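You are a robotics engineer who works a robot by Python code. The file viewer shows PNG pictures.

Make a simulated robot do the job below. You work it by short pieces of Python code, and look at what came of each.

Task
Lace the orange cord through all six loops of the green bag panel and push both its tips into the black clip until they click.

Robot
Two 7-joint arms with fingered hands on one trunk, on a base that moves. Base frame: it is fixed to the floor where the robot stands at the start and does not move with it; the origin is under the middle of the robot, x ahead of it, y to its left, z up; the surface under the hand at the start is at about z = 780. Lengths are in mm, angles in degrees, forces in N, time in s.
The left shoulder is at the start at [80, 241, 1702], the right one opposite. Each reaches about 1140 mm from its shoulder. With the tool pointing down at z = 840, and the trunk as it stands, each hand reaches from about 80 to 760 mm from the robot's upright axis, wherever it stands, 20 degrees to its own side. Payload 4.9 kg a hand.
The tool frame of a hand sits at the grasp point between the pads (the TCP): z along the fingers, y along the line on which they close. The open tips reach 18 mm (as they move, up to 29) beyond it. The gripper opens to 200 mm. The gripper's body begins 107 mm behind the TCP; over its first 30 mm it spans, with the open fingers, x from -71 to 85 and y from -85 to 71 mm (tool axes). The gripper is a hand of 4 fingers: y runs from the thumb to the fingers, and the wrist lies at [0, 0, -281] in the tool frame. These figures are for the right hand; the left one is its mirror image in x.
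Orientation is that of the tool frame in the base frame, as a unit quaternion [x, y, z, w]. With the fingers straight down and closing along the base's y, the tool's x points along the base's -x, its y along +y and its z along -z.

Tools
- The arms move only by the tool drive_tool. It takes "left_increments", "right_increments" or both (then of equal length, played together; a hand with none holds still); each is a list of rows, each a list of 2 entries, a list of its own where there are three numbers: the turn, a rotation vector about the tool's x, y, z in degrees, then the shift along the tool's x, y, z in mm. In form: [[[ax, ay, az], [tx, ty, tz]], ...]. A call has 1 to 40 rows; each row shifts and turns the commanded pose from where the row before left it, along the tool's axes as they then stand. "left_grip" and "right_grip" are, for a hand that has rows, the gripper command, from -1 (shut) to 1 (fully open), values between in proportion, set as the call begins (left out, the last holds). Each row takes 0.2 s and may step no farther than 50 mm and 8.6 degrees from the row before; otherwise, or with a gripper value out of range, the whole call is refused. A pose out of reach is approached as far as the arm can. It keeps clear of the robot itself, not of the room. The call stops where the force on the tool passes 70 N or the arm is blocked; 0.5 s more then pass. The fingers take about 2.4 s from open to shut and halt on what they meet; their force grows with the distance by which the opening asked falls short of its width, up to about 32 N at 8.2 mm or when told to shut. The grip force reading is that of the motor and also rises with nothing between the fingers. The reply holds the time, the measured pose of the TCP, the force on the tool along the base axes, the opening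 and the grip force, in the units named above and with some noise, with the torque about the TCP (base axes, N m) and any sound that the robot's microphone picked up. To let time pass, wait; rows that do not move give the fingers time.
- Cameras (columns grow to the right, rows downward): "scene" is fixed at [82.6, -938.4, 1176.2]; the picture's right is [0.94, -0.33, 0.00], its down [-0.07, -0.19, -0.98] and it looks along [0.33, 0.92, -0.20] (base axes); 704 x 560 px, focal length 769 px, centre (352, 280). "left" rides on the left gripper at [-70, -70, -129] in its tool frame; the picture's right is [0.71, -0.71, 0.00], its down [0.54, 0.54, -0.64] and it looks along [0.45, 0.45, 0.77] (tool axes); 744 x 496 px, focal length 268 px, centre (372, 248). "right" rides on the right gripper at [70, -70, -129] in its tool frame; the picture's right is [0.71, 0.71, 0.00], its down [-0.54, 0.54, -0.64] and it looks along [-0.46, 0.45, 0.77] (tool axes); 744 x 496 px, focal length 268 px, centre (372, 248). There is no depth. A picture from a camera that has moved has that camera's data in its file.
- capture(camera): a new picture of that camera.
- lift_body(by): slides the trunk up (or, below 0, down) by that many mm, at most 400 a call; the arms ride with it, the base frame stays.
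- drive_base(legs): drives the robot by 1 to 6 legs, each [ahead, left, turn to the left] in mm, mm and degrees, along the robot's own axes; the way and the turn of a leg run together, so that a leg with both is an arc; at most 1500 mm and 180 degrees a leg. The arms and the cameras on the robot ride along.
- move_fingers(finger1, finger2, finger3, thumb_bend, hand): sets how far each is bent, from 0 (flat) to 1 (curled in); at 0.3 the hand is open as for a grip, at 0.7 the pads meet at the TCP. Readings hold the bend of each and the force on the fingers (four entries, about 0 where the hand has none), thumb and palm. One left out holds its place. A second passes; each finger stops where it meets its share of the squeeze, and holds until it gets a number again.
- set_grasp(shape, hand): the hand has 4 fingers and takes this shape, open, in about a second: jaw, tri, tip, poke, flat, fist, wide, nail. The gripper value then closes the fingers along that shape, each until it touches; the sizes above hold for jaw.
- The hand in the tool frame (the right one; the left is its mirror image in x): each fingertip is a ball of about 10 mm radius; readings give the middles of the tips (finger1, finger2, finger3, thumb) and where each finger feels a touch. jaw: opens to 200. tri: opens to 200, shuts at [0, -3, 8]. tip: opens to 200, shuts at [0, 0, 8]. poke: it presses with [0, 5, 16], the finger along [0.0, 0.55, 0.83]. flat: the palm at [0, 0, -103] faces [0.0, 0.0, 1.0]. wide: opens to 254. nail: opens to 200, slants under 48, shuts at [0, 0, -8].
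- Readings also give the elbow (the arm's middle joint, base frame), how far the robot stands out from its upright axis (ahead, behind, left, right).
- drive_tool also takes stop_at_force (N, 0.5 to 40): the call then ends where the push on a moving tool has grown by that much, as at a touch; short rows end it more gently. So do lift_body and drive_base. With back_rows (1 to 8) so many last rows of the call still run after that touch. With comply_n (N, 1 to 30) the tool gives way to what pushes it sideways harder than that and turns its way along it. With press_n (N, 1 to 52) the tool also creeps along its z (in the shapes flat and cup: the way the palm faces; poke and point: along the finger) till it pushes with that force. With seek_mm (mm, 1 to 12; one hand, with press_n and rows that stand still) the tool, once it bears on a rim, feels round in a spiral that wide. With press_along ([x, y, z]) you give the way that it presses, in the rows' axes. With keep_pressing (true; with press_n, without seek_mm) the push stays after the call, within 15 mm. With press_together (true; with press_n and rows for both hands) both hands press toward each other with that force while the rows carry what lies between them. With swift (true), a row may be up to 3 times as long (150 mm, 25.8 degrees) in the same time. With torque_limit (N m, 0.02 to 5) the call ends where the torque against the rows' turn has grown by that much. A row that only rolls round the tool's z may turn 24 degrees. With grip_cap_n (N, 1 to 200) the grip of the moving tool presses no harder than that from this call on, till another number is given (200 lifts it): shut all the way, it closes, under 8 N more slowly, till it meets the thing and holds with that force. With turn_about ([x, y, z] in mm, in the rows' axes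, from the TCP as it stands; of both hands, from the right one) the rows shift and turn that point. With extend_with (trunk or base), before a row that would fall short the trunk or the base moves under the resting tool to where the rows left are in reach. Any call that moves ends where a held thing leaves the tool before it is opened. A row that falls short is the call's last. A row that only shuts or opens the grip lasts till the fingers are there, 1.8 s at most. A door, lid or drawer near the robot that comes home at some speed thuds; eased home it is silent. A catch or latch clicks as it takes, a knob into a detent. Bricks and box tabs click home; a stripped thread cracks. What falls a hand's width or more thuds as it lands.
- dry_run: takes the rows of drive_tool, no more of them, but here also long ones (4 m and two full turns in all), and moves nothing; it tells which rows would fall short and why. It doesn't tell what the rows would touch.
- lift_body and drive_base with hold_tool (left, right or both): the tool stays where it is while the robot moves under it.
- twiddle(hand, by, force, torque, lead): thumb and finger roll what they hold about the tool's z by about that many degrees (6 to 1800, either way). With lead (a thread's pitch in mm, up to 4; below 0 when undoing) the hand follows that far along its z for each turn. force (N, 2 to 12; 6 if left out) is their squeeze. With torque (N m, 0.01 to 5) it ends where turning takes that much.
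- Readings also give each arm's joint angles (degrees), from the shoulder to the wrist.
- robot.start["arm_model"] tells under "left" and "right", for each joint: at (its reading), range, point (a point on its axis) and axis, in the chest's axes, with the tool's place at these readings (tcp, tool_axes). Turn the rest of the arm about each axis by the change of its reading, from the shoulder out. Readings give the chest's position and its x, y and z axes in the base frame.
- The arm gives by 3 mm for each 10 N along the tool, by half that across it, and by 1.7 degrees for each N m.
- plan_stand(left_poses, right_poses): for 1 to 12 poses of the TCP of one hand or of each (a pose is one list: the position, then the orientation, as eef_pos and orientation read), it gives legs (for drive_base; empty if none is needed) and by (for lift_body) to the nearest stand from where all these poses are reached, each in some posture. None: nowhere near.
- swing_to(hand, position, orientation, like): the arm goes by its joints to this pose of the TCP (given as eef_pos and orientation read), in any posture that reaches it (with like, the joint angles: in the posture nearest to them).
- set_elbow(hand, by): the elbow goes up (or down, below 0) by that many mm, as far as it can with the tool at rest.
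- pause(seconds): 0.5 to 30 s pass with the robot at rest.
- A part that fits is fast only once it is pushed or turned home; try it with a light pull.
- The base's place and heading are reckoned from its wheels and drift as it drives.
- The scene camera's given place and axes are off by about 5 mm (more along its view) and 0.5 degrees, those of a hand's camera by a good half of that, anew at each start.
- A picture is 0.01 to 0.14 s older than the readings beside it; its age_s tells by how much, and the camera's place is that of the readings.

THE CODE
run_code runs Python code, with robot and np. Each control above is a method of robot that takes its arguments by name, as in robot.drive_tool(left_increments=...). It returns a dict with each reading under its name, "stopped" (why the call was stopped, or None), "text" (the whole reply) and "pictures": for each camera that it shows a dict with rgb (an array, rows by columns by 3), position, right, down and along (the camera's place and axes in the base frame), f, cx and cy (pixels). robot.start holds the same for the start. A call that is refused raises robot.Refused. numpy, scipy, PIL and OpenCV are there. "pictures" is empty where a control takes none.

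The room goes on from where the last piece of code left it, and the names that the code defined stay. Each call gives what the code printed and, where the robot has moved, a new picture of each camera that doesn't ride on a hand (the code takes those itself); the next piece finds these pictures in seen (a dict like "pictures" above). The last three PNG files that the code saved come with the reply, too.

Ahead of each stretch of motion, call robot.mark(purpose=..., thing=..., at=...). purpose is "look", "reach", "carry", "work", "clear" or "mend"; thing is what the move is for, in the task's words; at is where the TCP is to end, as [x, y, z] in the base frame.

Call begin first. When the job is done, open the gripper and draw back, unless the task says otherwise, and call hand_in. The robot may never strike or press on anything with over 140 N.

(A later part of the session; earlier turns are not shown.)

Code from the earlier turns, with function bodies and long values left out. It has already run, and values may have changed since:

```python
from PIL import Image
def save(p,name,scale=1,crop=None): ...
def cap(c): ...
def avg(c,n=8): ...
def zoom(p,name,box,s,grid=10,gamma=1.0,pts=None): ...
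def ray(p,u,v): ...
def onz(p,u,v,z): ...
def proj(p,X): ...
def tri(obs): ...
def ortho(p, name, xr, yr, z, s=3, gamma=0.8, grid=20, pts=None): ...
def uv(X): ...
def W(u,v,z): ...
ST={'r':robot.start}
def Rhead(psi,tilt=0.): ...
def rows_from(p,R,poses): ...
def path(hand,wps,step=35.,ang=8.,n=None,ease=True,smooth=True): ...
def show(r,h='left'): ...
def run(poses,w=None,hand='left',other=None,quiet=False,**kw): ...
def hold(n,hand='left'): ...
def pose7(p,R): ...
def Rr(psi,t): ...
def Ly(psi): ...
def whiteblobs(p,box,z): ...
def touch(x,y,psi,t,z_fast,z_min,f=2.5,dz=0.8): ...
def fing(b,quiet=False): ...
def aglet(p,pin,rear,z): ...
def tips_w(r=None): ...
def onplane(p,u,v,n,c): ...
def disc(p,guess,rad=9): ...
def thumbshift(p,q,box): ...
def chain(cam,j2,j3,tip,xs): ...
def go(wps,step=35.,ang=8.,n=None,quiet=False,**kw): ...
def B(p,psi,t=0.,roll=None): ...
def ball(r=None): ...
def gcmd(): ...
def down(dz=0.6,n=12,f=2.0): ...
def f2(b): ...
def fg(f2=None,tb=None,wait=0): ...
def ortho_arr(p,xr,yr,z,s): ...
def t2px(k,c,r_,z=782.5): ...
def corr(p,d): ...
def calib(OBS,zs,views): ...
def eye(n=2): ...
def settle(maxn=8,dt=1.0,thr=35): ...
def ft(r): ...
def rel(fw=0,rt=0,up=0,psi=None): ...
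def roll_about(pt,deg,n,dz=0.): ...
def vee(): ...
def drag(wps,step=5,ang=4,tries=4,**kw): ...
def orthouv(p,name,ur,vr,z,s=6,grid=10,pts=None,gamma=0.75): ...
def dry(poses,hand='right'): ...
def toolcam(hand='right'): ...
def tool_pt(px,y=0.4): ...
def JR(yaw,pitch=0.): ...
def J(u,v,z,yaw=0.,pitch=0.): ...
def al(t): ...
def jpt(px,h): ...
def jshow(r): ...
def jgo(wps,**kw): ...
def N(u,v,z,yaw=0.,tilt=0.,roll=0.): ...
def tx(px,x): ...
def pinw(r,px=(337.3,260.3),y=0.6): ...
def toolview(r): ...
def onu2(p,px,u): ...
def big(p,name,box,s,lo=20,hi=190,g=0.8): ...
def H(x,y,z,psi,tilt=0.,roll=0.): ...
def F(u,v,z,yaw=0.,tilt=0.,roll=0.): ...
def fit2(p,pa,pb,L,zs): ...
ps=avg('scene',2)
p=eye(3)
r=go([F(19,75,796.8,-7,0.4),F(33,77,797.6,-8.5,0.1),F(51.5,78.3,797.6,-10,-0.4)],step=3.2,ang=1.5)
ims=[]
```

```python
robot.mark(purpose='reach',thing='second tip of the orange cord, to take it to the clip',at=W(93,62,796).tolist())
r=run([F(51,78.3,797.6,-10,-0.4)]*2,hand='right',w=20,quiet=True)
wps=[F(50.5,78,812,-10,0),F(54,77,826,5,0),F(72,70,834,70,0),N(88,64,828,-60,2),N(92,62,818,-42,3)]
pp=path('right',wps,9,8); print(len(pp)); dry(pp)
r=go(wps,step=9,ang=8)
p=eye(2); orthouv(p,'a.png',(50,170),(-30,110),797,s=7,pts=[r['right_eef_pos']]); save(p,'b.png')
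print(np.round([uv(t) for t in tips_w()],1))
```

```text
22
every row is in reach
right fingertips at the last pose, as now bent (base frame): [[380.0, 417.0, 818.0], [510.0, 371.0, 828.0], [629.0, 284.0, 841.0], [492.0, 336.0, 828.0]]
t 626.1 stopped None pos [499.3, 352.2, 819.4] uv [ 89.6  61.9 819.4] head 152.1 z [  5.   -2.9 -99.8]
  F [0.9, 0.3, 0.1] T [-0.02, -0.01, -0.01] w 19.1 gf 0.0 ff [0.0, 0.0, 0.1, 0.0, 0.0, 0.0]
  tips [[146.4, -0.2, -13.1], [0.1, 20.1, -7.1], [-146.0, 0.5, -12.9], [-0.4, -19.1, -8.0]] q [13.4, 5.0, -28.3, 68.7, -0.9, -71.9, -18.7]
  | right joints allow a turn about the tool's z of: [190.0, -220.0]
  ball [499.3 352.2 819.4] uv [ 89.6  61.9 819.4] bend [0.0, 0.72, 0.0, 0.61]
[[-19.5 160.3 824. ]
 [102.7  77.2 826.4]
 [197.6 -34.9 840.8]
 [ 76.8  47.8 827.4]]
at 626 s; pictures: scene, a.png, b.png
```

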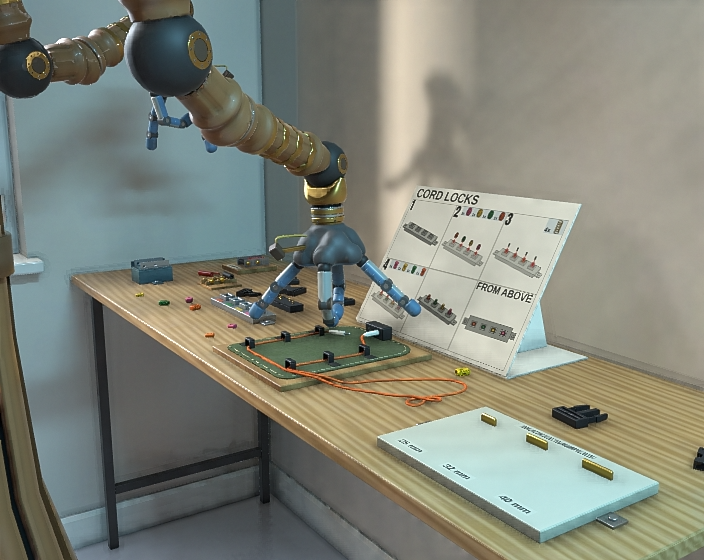

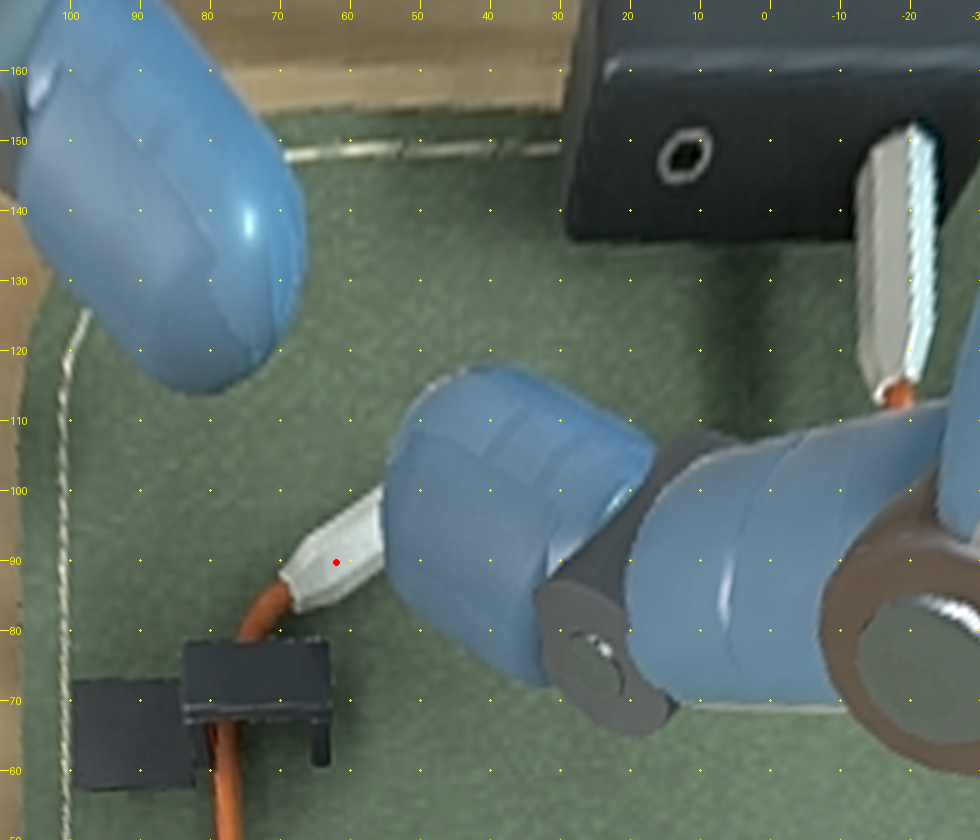

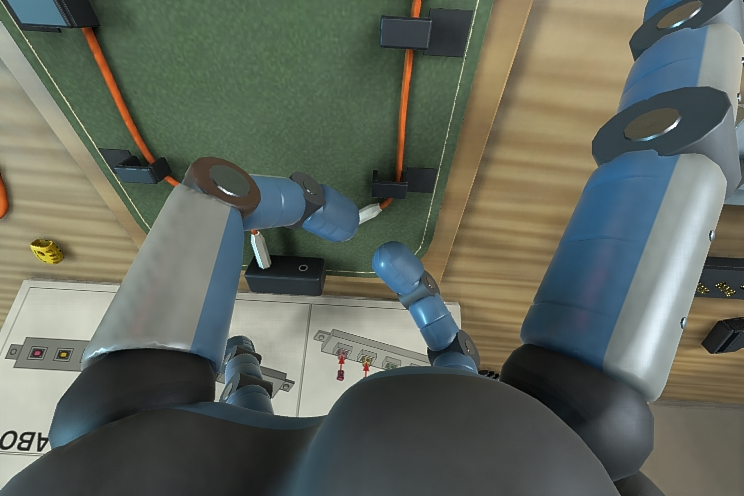

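```python
ps=avg('scene',8); big(ps,'c.png',(310,315,365,345),18,lo=0,hi=255,g=0.8)
p=eye(4); orthouv(p,'a.png',(60,125),(35,100),797,s=14,pts=[r['right_eef_pos']])
for hd in (-45,-53,-60):
    a=np.radians(hd); out=[]
    for s in (0,32,41):
        out.append((proj(ps,W(85+s*np.cos(a),69+s*np.sin(a),796.7))+np.array([-0.6,-3.7])).round(1).tolist())
    print(hd,out)
```

```text
-45 [[327.9, 330.9], [345.0, 331.8], [349.8, 332.1]]
-53 [[327.9, 330.9], [344.3, 332.4], [349.0, 332.9]]
-60 [[327.9, 330.9], [343.5, 333.0], [347.9, 333.6]]
at 626 s; pictures: c.png, a.png
```

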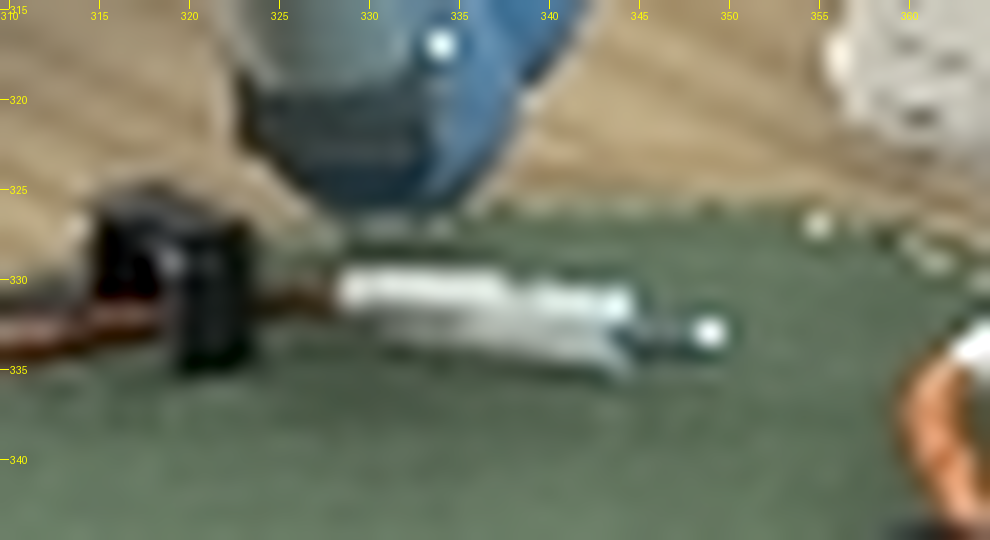

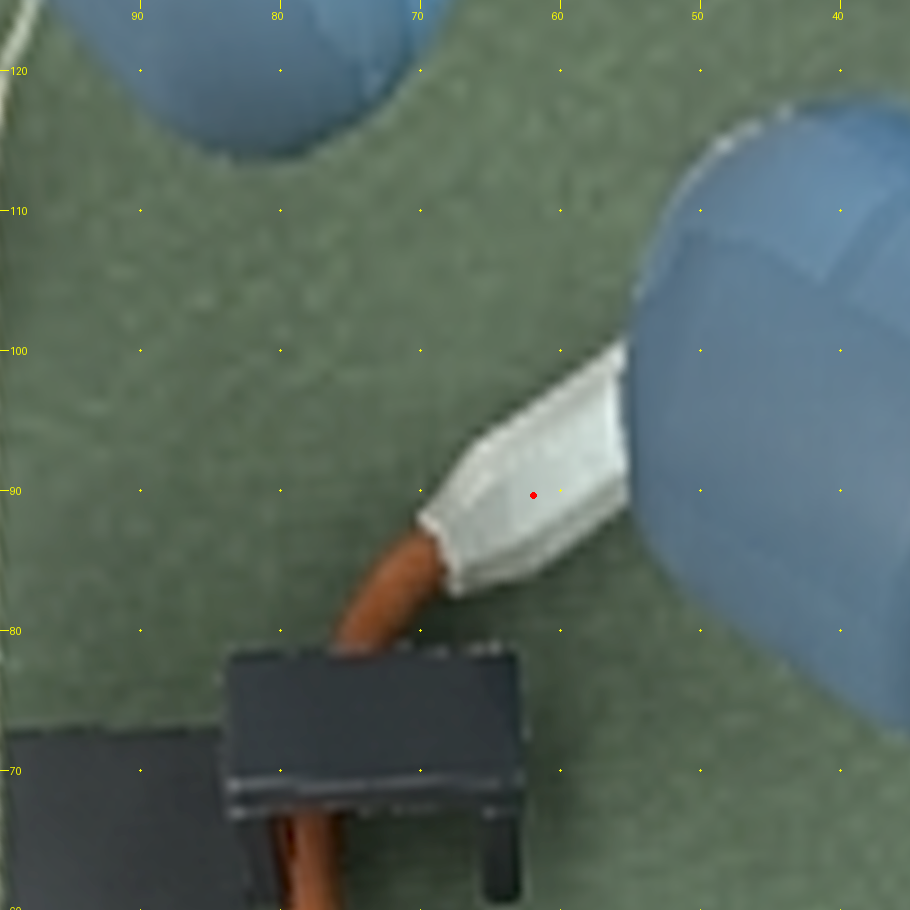

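```python
r=go([N(94.5,59,808,-50,2.5),N(95,58.5,801,-53,2.3)],step=5,ang=4)
p=eye(3); orthouv(p,'a.png',(60,125),(25,90),797,s=14,pts=[r['right_eef_pos']])
print(np.round([uv(t) for t in tips_w()],1))
```

```text
t 627.6 stopped None pos [505.7, 348.4, 801.9] uv [ 94.9  56.7 801.9] head 140.8 z [  4.1  -2.3 -99.9]
  F [-1.2, 0.2, 0.2] T [0.02, -0.01, 0.0] w 19.1 gf 0.0 ff [0.0, 0.1, 0.1, 0.0, 0.0, 0.0]
  tips [[146.4, -0.2, -13.1], [0.1, 20.1, -7.1], [-146.0, 0.5, -12.9], [-0.4, -19.1, -8.0]] q [16.6, 7.0, -32.5, 64.3, 1.3, -69.3, -7.2]
  | right joints allow a turn about the tool's z of: [180.0, -170.0]
  ball [505.7 348.4 801.9] uv [ 94.9  56.7 801.9] bend [0.0, 0.72, 0.0, 0.61]
[[  7.  174.3 808.2]
 [110.7  69.  809.1]
 [181.9 -59.7 821.5]
 [ 79.5  45.2 809.8]]
at 628 s; pictures: scene, a.png
```

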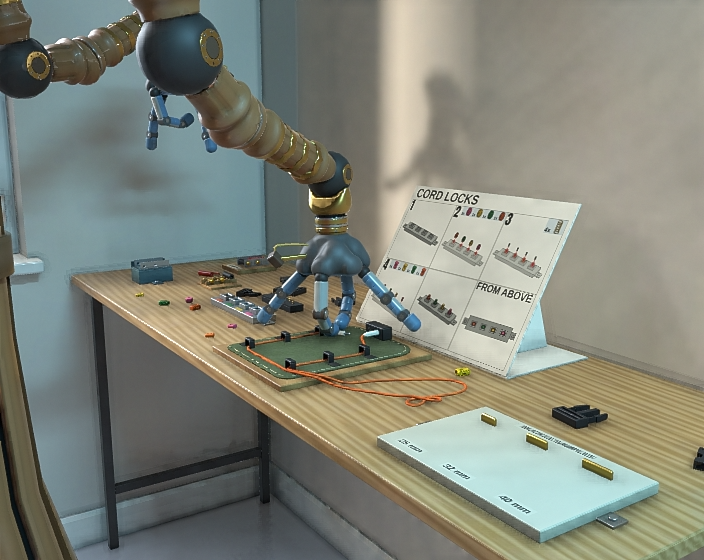

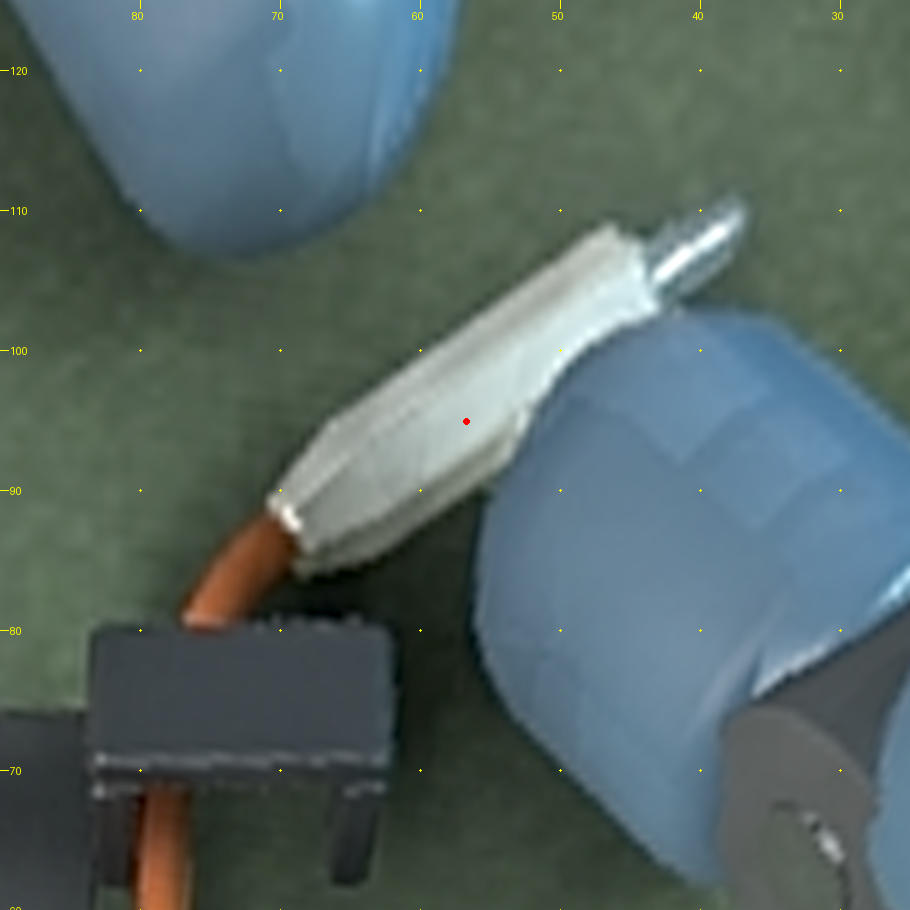

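```python
r=go([N(94,61.2,794.3,-53.5,2.2)],step=3,ang=4)
p=eye(2); orthouv(p,'a.png',(60,125),(25,90),796.7,s=14,pts=[r['right_eef_pos']])
```

```text
t 628.7 stopped None pos [503.9, 352.0, 795.8] uv [ 94.   60.6 795.8] head 140.2 z [  3.8  -2.4 -99.9]
  F [0.3, -0.3, 0.6] T [0.01, 0.01, -0.03] w 19.1 gf 0.0 ff [0.0, 0.0, 0.0, 0.1, 0.0, 0.0]
  tips [[146.4, -0.2, -13.1], [0.1, 20.1, -7.1], [-146.0, 0.5, -12.9], [-0.4, -19.1, -8.0]] q [15.9, 7.6, -32.7, 62.7, 1.6, -68.4, -6.0]
  | right joints allow a turn about the tool's z of: [180.0, -170.0]
  ball [503.9 352.  795.8] uv [ 94.   60.6 795.8] bend [0.0, 0.72, 0.0, 0.61]
at 629 s; pictures: scene, a.png
```

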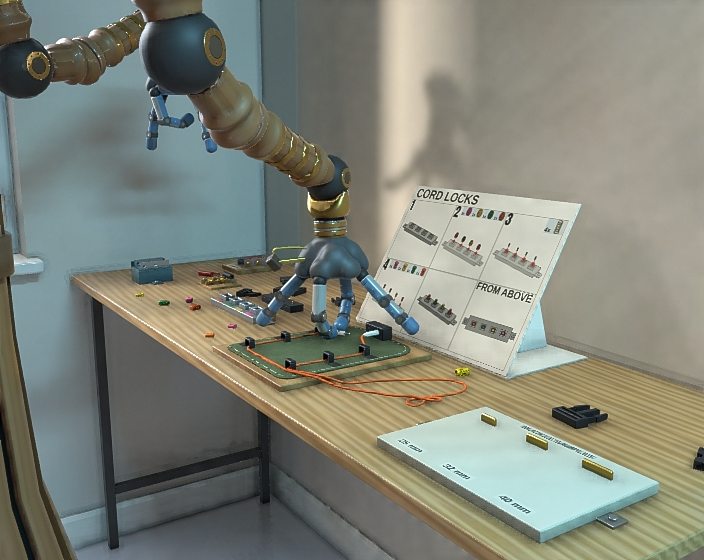

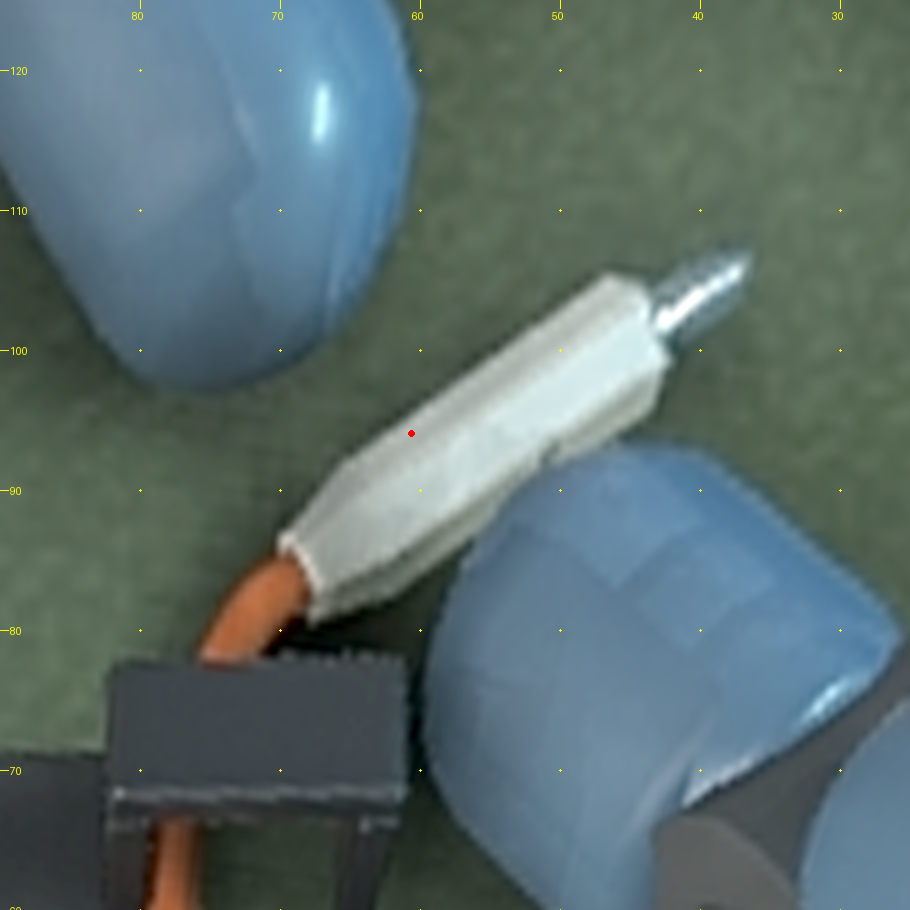

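```python
p=eye(4); orthouv(p,'a.png',(-20,130),(-90,100),807,s=5.5,pts=[r['right_eef_pos']])
orthouv(p,'b.png',(60,125),(25,90),796.7,s=14,pts=[r['right_eef_pos']])
print(uv(p['position']))
ps=avg('scene',8); big(ps,'c.png',(310,310,365,345),18,lo=0,hi=255,g=0.8)
```

```text
[ -6.4  81.3 918. ]
at 629 s; pictures: a.png, b.png, c.png
```

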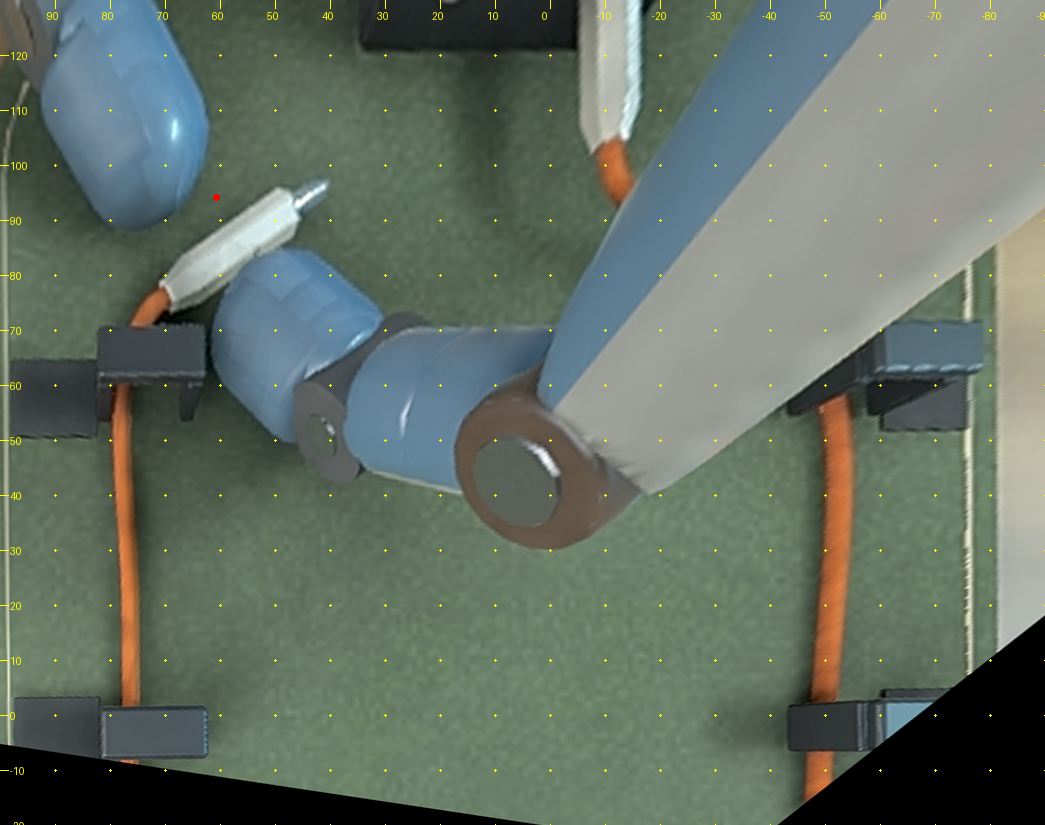

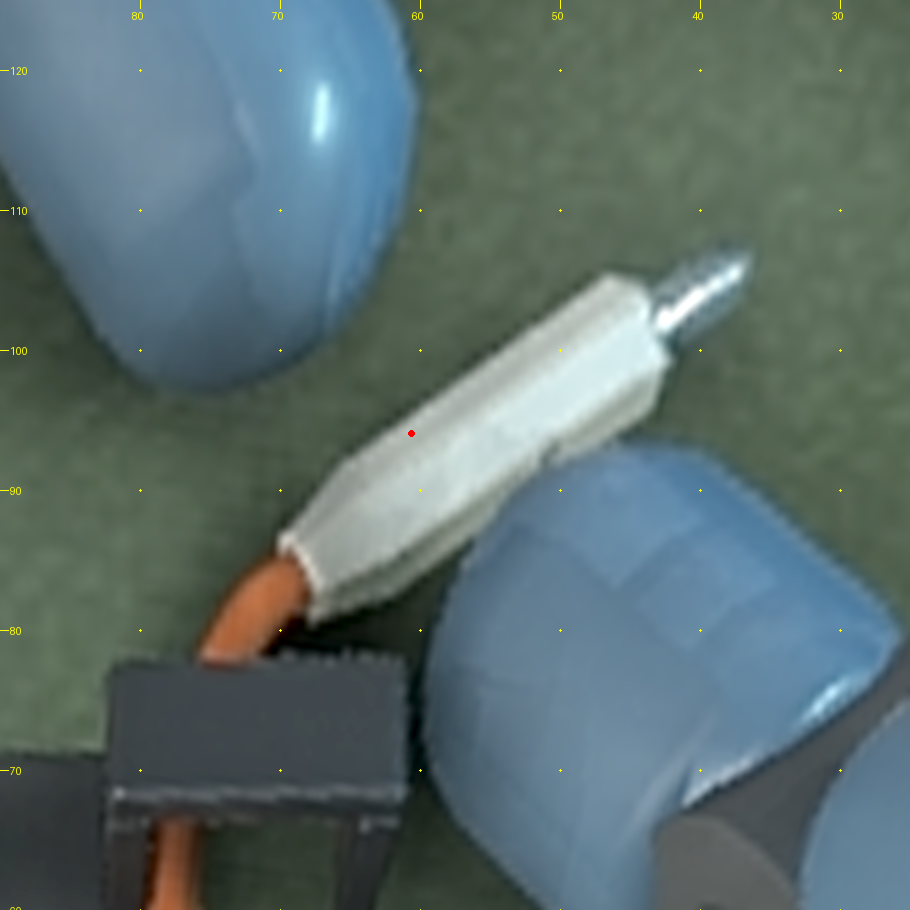

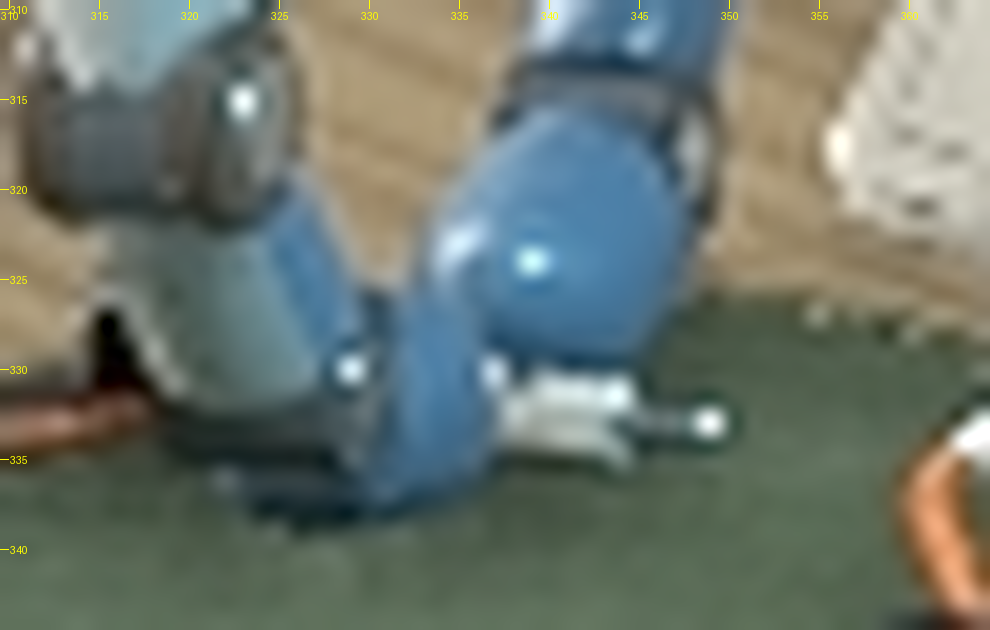

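```python
r=go([N(91.8,59.6,792.9,-54,2.2)],step=3,ang=4)
r=run(hold(7,'right'),hand='right',w=0,grip_cap_n=3)
p=eye(3); orthouv(p,'a.png',(60,125),(25,90),796.7,s=14,pts=[r['right_eef_pos']]); big(p,'b.png',(310,200,420,290),9)
print(np.round([uv(t) for t in tips_w()],1))
```

```text
t 629.5 stopped None pos [501.8, 349.3, 794.4] uv [ 91.3  58.5 794.4] head 139.8 z [  3.7  -2.6 -99.9]
  F [0.5, 0.3, 0.6] T [0.02, -0.04, 0.02] w 19.6 gf 0.1 ff [0.0, 0.0, 0.1, 0.0, 0.4, 0.0]
  tips [[146.4, -0.2, -13.1], [0.1, 20.1, -7.1], [-146.0, 0.5, -12.9], [-0.4, -19.1, -8.0]] q [16.1, 7.3, -32.6, 62.8, 1.5, -68.3, -5.8]
  | right_touch: [-, -, -, [2.2, -17.3, 1.8]]
  | right joints allow a turn about the tool's z of: [180.0, -170.0]
  ball [501.8 349.3 794.4] uv [ 91.3  58.5 794.4] bend [0.0, 0.72, 0.0, 0.61]
t 631.2 stopped None pos [499.8, 350.6, 794.6] uv [ 89.7  60.2 794.6] head 139.8 z [  3.7  -2.6 -99.9]
  F [-0.6, -0.7, 2.0] T [0.0, -0.02, -0.01] w 1.5 gf 3.0 ff [0.0, 2.4, 0.1, 0.0, 3.6, 0.0]
  tips [[131.9, -0.3, -3.1], [0.2, 11.7, -7.8], [-133.0, -0.2, -3.8], [0.3, -10.4, -8.1]] q [16.1, 7.3, -32.6, 62.8, 1.4, -68.3, -5.7]
  | right_touch: [-, [1.6, 3.2, -3.8], -, [0.7, -2.7, -4.4]]
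  | right joints allow a turn about the tool's z of: [180.0, -170.0]
[[ 12.8 167.4 791.7]
 [ 98.9  67.5 802.4]
 [166.7 -47.8 804.4]
 [ 80.8  54.7 802.6]]
at 631 s; pictures: scene, a.png, b.png
```

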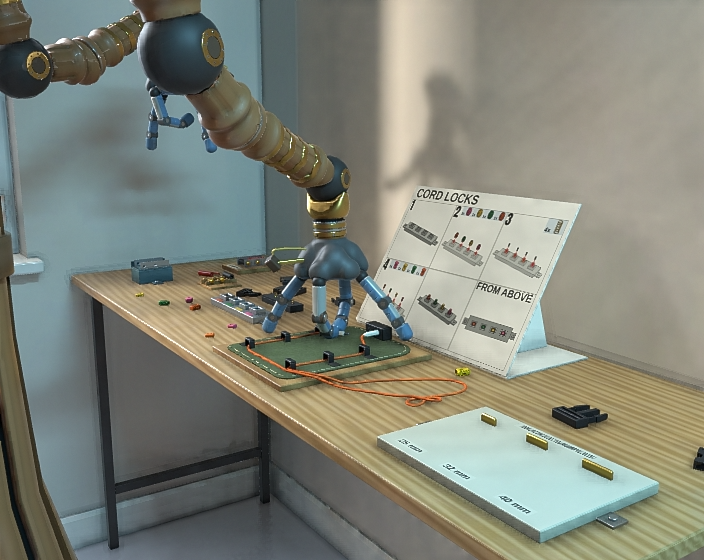

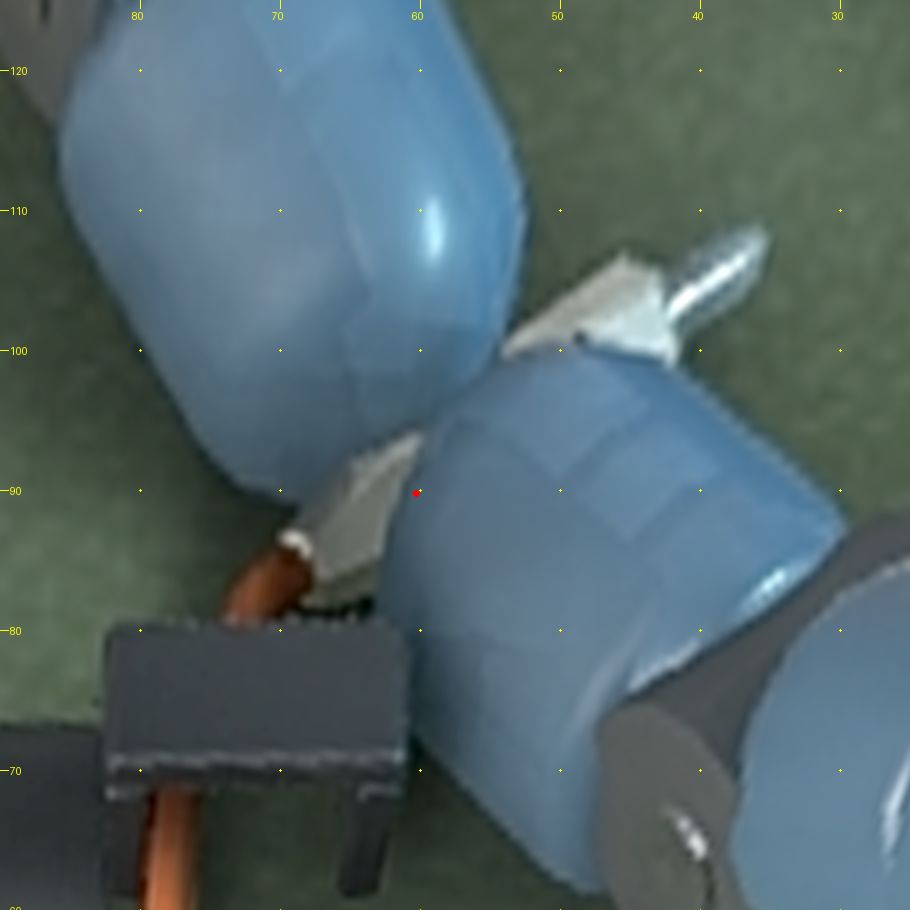

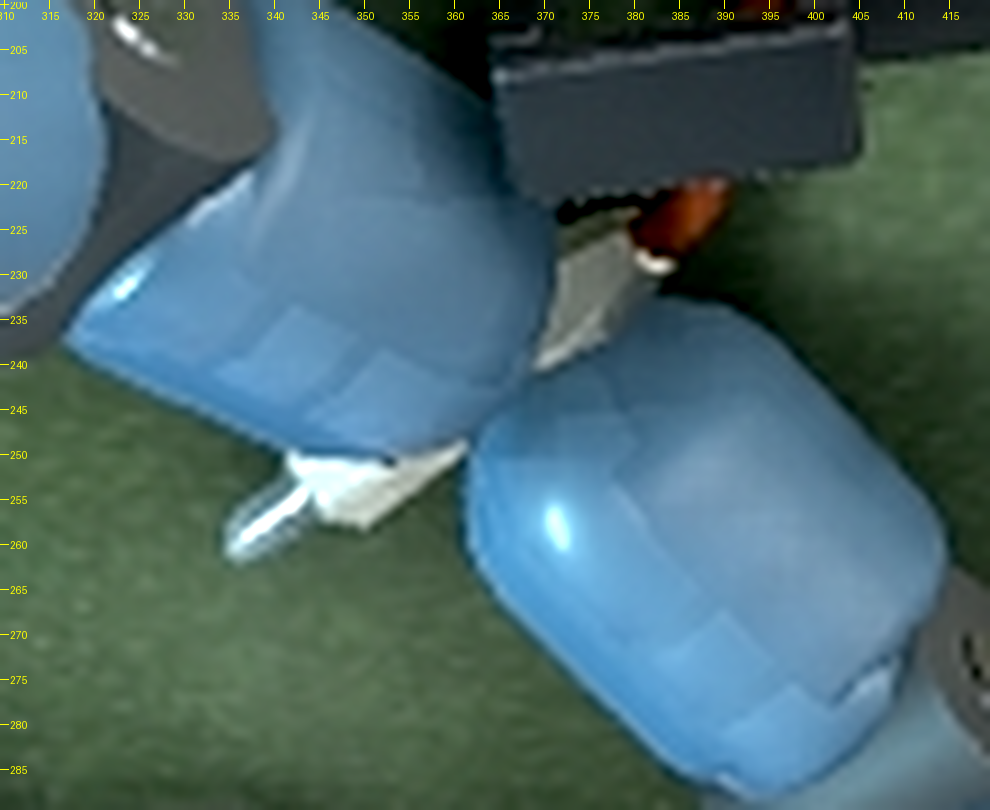

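```python
robot.mark(purpose='carry',thing='second tip of the orange cord to the black clip',at=W(108,16.3,804).tolist())
r=go([N(92.5,58.5,800,-54,2.3),N(93,55,814,-48,2.5)],step=3.5,ang=3)
p=eye(2); big(p,'b.png',(310,200,420,290),9)
print(np.round([uv(t) for t in tips_w()],1))
```

```text
t 633.3 stopped None pos [503.5, 346.2, 816.2] uv [ 92.2  55.1 816.2] head 145.8 z [  4.   -2.5 -99.9]
  F [-0.6, -0.3, 0.1] T [0.01, 0.0, 0.05] w 1.5 gf 3.0 ff [0.0, 2.1, 0.0, 0.1, 2.0, 0.0]
  tips [[131.9, -0.3, -3.1], [0.2, 11.7, -7.8], [-132.0, -0.5, -2.0], [0.2, -8.9, -7.5]] q [17.7, 5.3, -32.1, 68.0, 0.1, -71.5, -13.2]
  | right_touch: [-, [-0.8, 2.7, -1.7], -, [-0.7, -1.1, -1.4]]
  | right joints allow a turn about the tool's z of: [180.0, -160.0]
  ball [503.5 346.2 816.2] uv [ 92.2  55.1 816.2] bend [0.15, 0.74, 0.15, 0.65]
[[  4.5 153.5 813. ]
 [100.6  63.2 824. ]
 [179.3 -43.8 824.5]
 [ 85.2  49.6 823.7]]
at 633 s; pictures: scene, b.png
```

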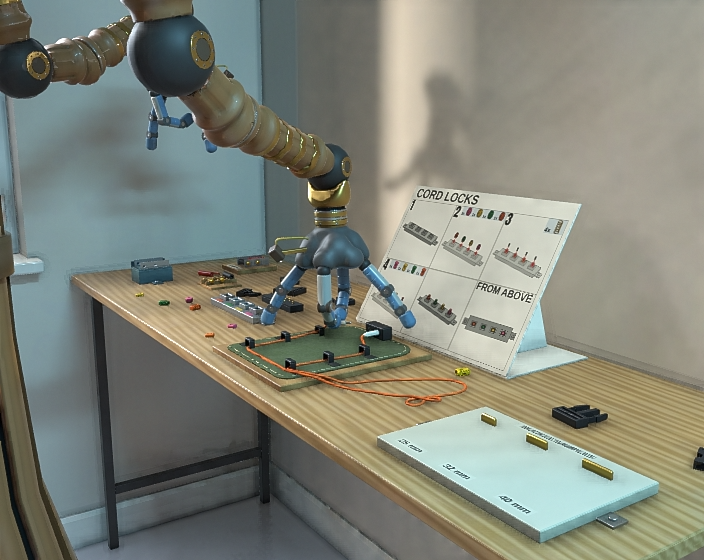

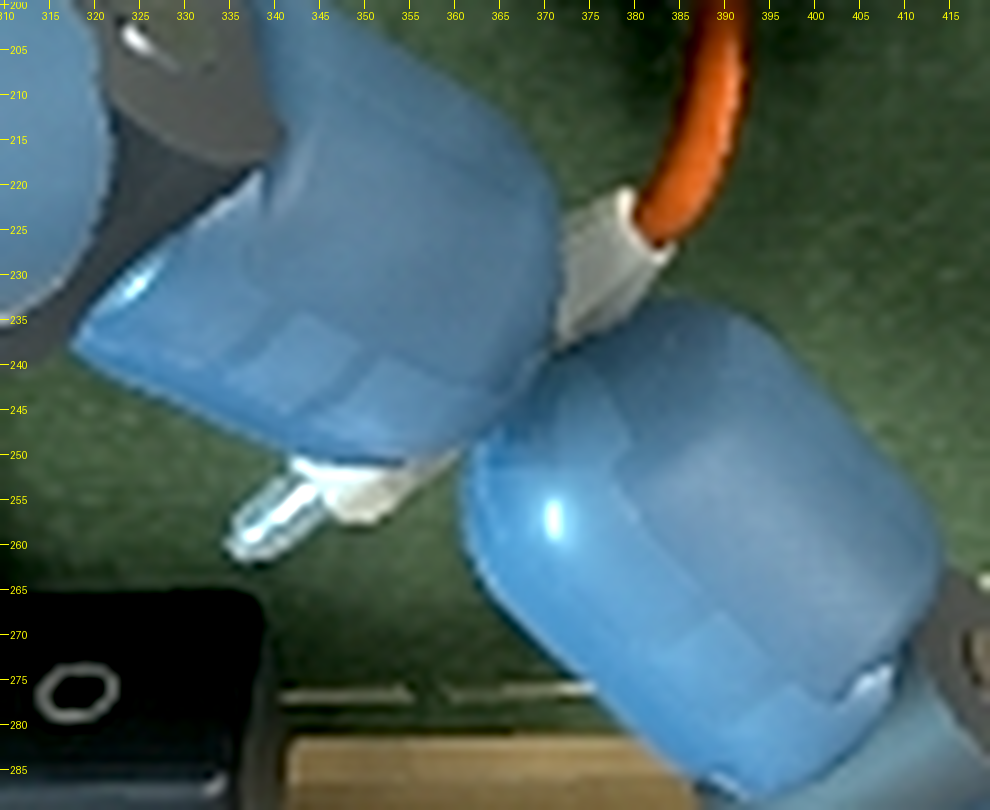

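```python
r=go([N(91,52,828,-33,2.8),N(86,48,838,0,3)],step=4,ang=5)
p=eye(2); big(p,'a.png',(310,200,420,290),9)
r=run(hold(6,'right'),hand='right',w=0,grip_cap_n=14)
p=eye(2); big(p,'b.png',(310,200,420,290),9)
print(np.round([uv(t) for t in tips_w()],1))
```

```text
t 636.0 stopped None pos [498.5, 337.0, 839.3] uv [ 85.1  47.4 839.3] head -166.0 z [  5.3   1.3 -99.9]
  F [0.4, 0.0, 0.0] T [0.01, -0.04, 0.05] w 1.6 gf 3.0 ff [0.0, 2.2, 0.1, 0.1, 2.2, 0.1]
  tips [[131.9, -0.3, -3.1], [0.2, 11.7, -7.8], [-132.0, -0.5, -2.0], [0.2, -8.9, -7.5]] q [21.1, 1.1, -31.2, 75.8, -0.9, -73.8, -65.3]
  | right_touch: [-, [1.4, 2.9, -3.4], -, [0.4, -2.0, -1.0]]
  | right joints allow a turn about the tool's z of: [230.0, -100.0]
  ball [498.5 337.  839.3] uv [ 85.1  47.4 839.3] bend [0.15, 0.74, 0.15, 0.65]
t 637.4 stopped None pos [498.9, 336.9, 839.6] uv [ 85.5  47.2 839.6] head -166.1 z [  5.7   1.1 -99.8]
  F [0.6, 0.8, -0.1] T [-0.05, -0.01, 0.0] w 0.2 gf 14.4 ff [0.0, 12.4, 0.1, 0.0, 11.1, 0.1]
  tips [[114.2, -0.6, 5.4], [-0.1, 10.1, -8.3], [-116.9, -0.2, 5.8], [0.2, -8.9, -7.5]] q [21.1, 1.1, -31.2, 75.9, -0.9, -73.8, -65.2]
  | right_touch: [-, [0.0, 4.5, -0.5], -, [-0.4, -1.5, 0.0]]
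  | right joints allow a turn about the tool's z of: [230.0, -100.0]
[[-28.2  47.1 827.6]
 [ 85.2  57.3 847.9]
 [202.5  46.4 840.6]
 [ 84.8  38.3 847.1]]
at 637 s; pictures: scene, a.png, b.png
```

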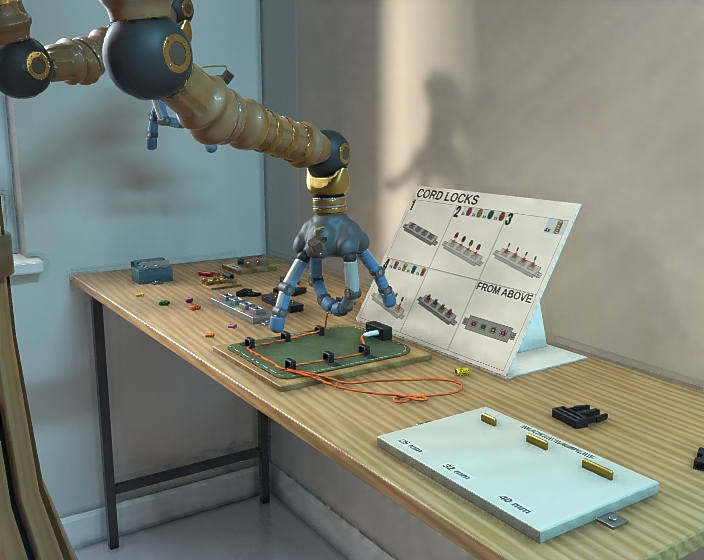

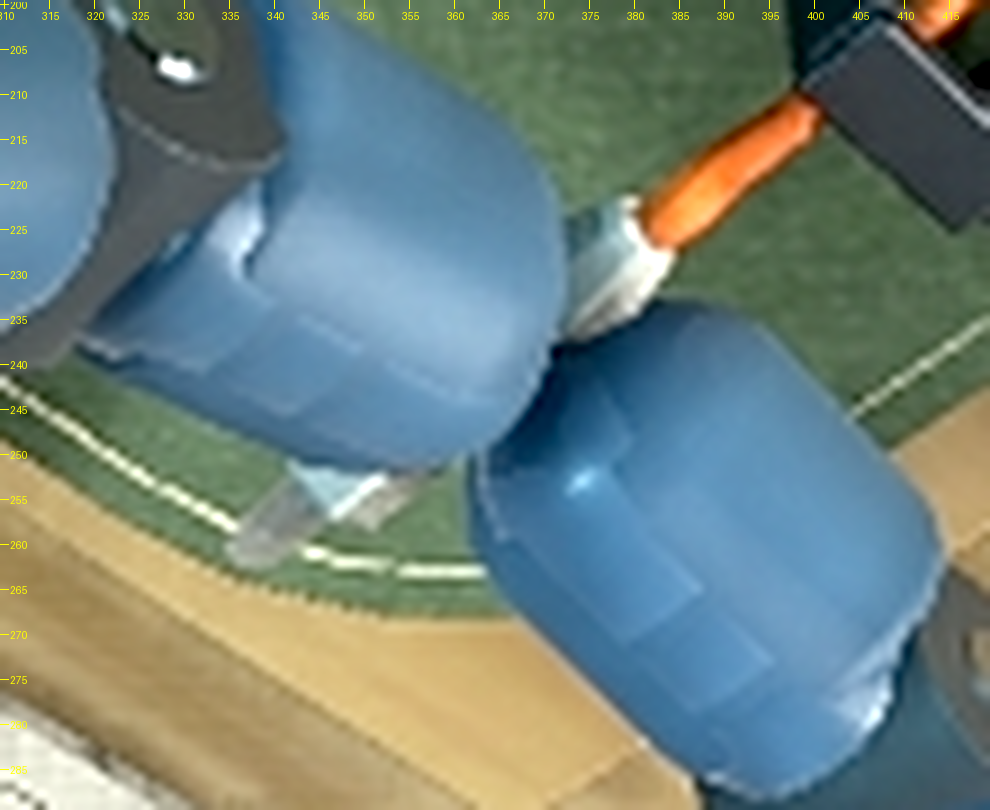

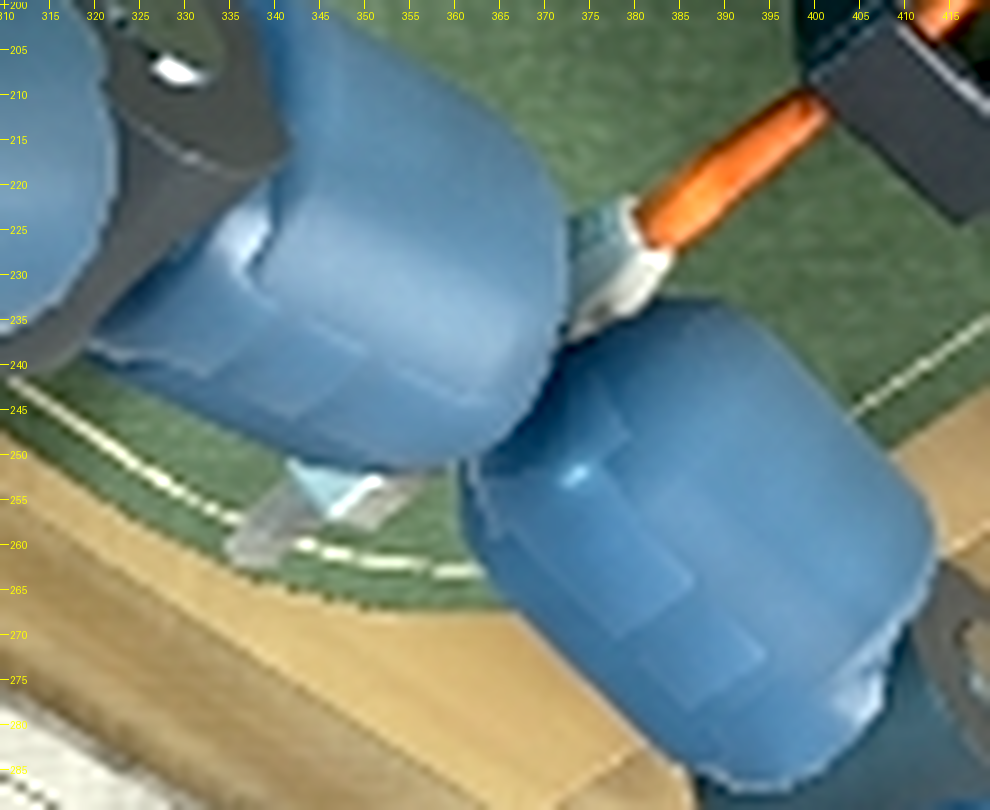

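```python
r=robot.move_fingers(finger1=0.0,finger3=0.46,hand='right'); ST['r']=r; ft(r)
for i in range(5):
    t=r['right_fingertips']
    if t[2][0]>-73 and t[0][0]>137: break
    r=robot.move_fingers(finger1=0.0,finger3=0.46,hand='right'); ST['r']=r; ft(r)
p=eye(2); big(p,'b.png',(310,200,420,290),9)
print(np.round([uv(t) for t in tips_w()],1))
```

```text
638.4 None fingers [0.16, 0.75, 0.33, 0.65] [[130.9, -0.4, -3.2], [-0.1, 10.1, -8.3], [-100.3, -0.2, 12.5], [0.2, -8.9, -7.5]] [0.1, 12.4, 0.1, 0.0, 11.1, 0.1] 116.3
639.3 None fingers [0.01, 0.75, 0.36, 0.65] [[139.5, 0.3, -10.0], [-0.1, 10.1, -8.3], [-93.2, 0.0, 11.5], [0.2, -8.9, -7.5]] [0.1, 12.4, 0.0, 0.0, 11.2, 0.0] 125.2
640.2 None fingers [0.01, 0.75, 0.4, 0.65] [[139.5, 0.3, -10.0], [-0.1, 10.1, -8.3], [-83.0, -0.1, 11.7], [0.2, -8.9, -7.5]] [0.1, 12.3, 0.0, 0.0, 11.2, 0.0] 125.2
641.1 None fingers [0.01, 0.75, 0.42, 0.65] [[139.5, 0.3, -10.0], [-0.1, 10.1, -8.3], [-78.9, -0.3, 11.0], [0.2, -8.9, -7.5]] [0.1, 12.4, 0.0, 0.0, 11.1, 0.1] 125.2
642.0 None fingers [0.01, 0.75, 0.45, 0.65] [[139.5, 0.3, -10.0], [-0.1, 10.1, -8.3], [-72.5, -0.2, 9.0], [0.2, -8.9, -7.5]] [0.0, 12.3, 0.0, 0.0, 11.1, 0.0] 125.2
[[-54.4  48.2 841.5]
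 [ 85.2  57.3 847.9]
 [158.4  46.6 834.8]
 [ 84.8  38.3 847.1]]
at 642 s; pictures: scene, b.png
```

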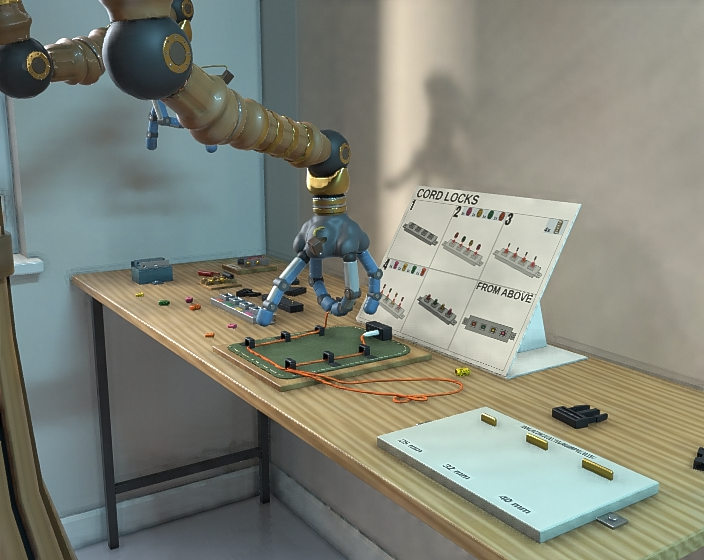

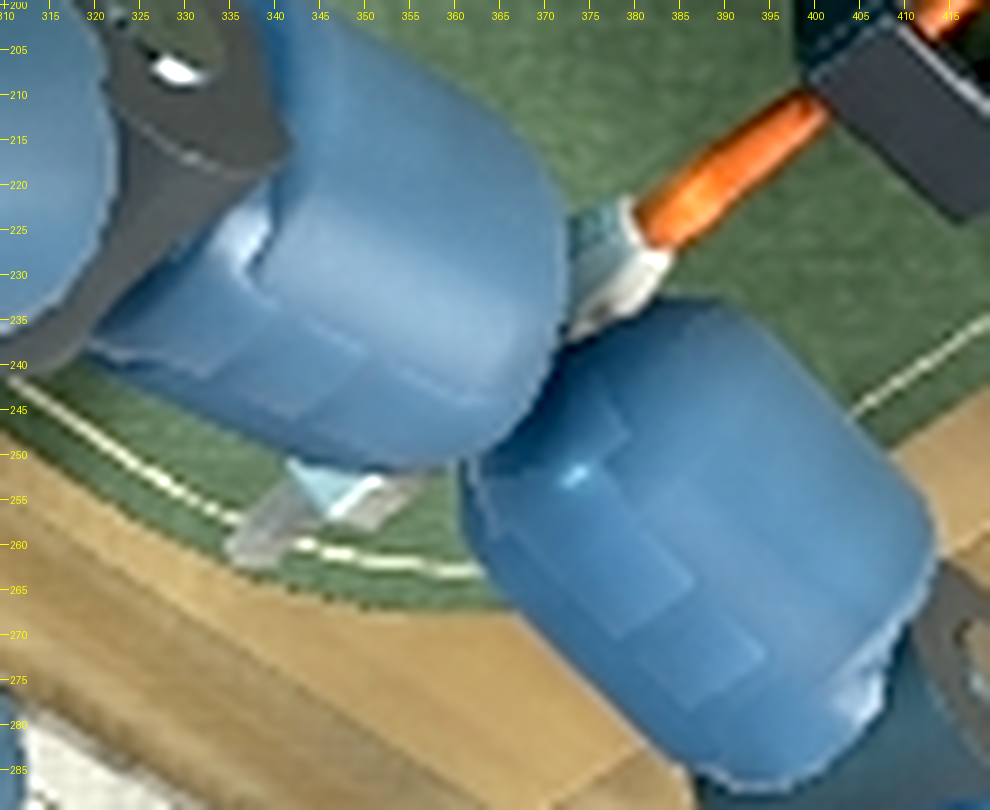

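```python
print(tool_pt((335.8,260.8),0.6), tool_pt((381,224.5),0.6))
r=go([N(97,32,838,0,3,6),N(104,19,833,0,3,11),N(105,17,816,0,3,12)],step=5,ang=4)
p=eye(3); big(p,'a.png',(270,200,420,310),7); save(p,'b.png')
print(np.round([uv(t) for t in tips_w()],1))
```

```text
[-29.4   0.6   1.9] [11.2  0.6  2. ]
t 644.9 stopped None pos [525.6, 312.3, 817.2] uv [105.3  16.8 817.2] head -165.9 z [ 10.9 -18.7 -97.6]
  F [0.2, 0.0, -0.1] T [0.03, -0.02, -0.04] w 125.2 gf 11.8 ff [0.0, 12.3, 0.0, 0.0, 11.3, 0.1]
  tips [[139.5, 0.3, -10.0], [-0.1, 10.1, -8.3], [-70.9, 0.2, 8.6], [0.2, -8.9, -7.5]] q [17.0, 7.2, -33.8, 65.5, -8.4, -74.7, -56.3]
  | right_touch: [-, [0.0, 4.3, -0.9], -, [0.1, -2.3, -1.1]]
  | right joints allow a turn about the tool's z of: [230.0, -120.0]
  ball [525.6 312.3 817.2] uv [105.3  16.8 817.2] bend [0.01, 0.75, 0.45, 0.65]
[[-34.5  19.3 818.4]
 [105.1  28.4 823.2]
 [176.6  15.1 813.1]
 [104.6   9.6 826.4]]
at 645 s; pictures: scene, a.png, b.png
```

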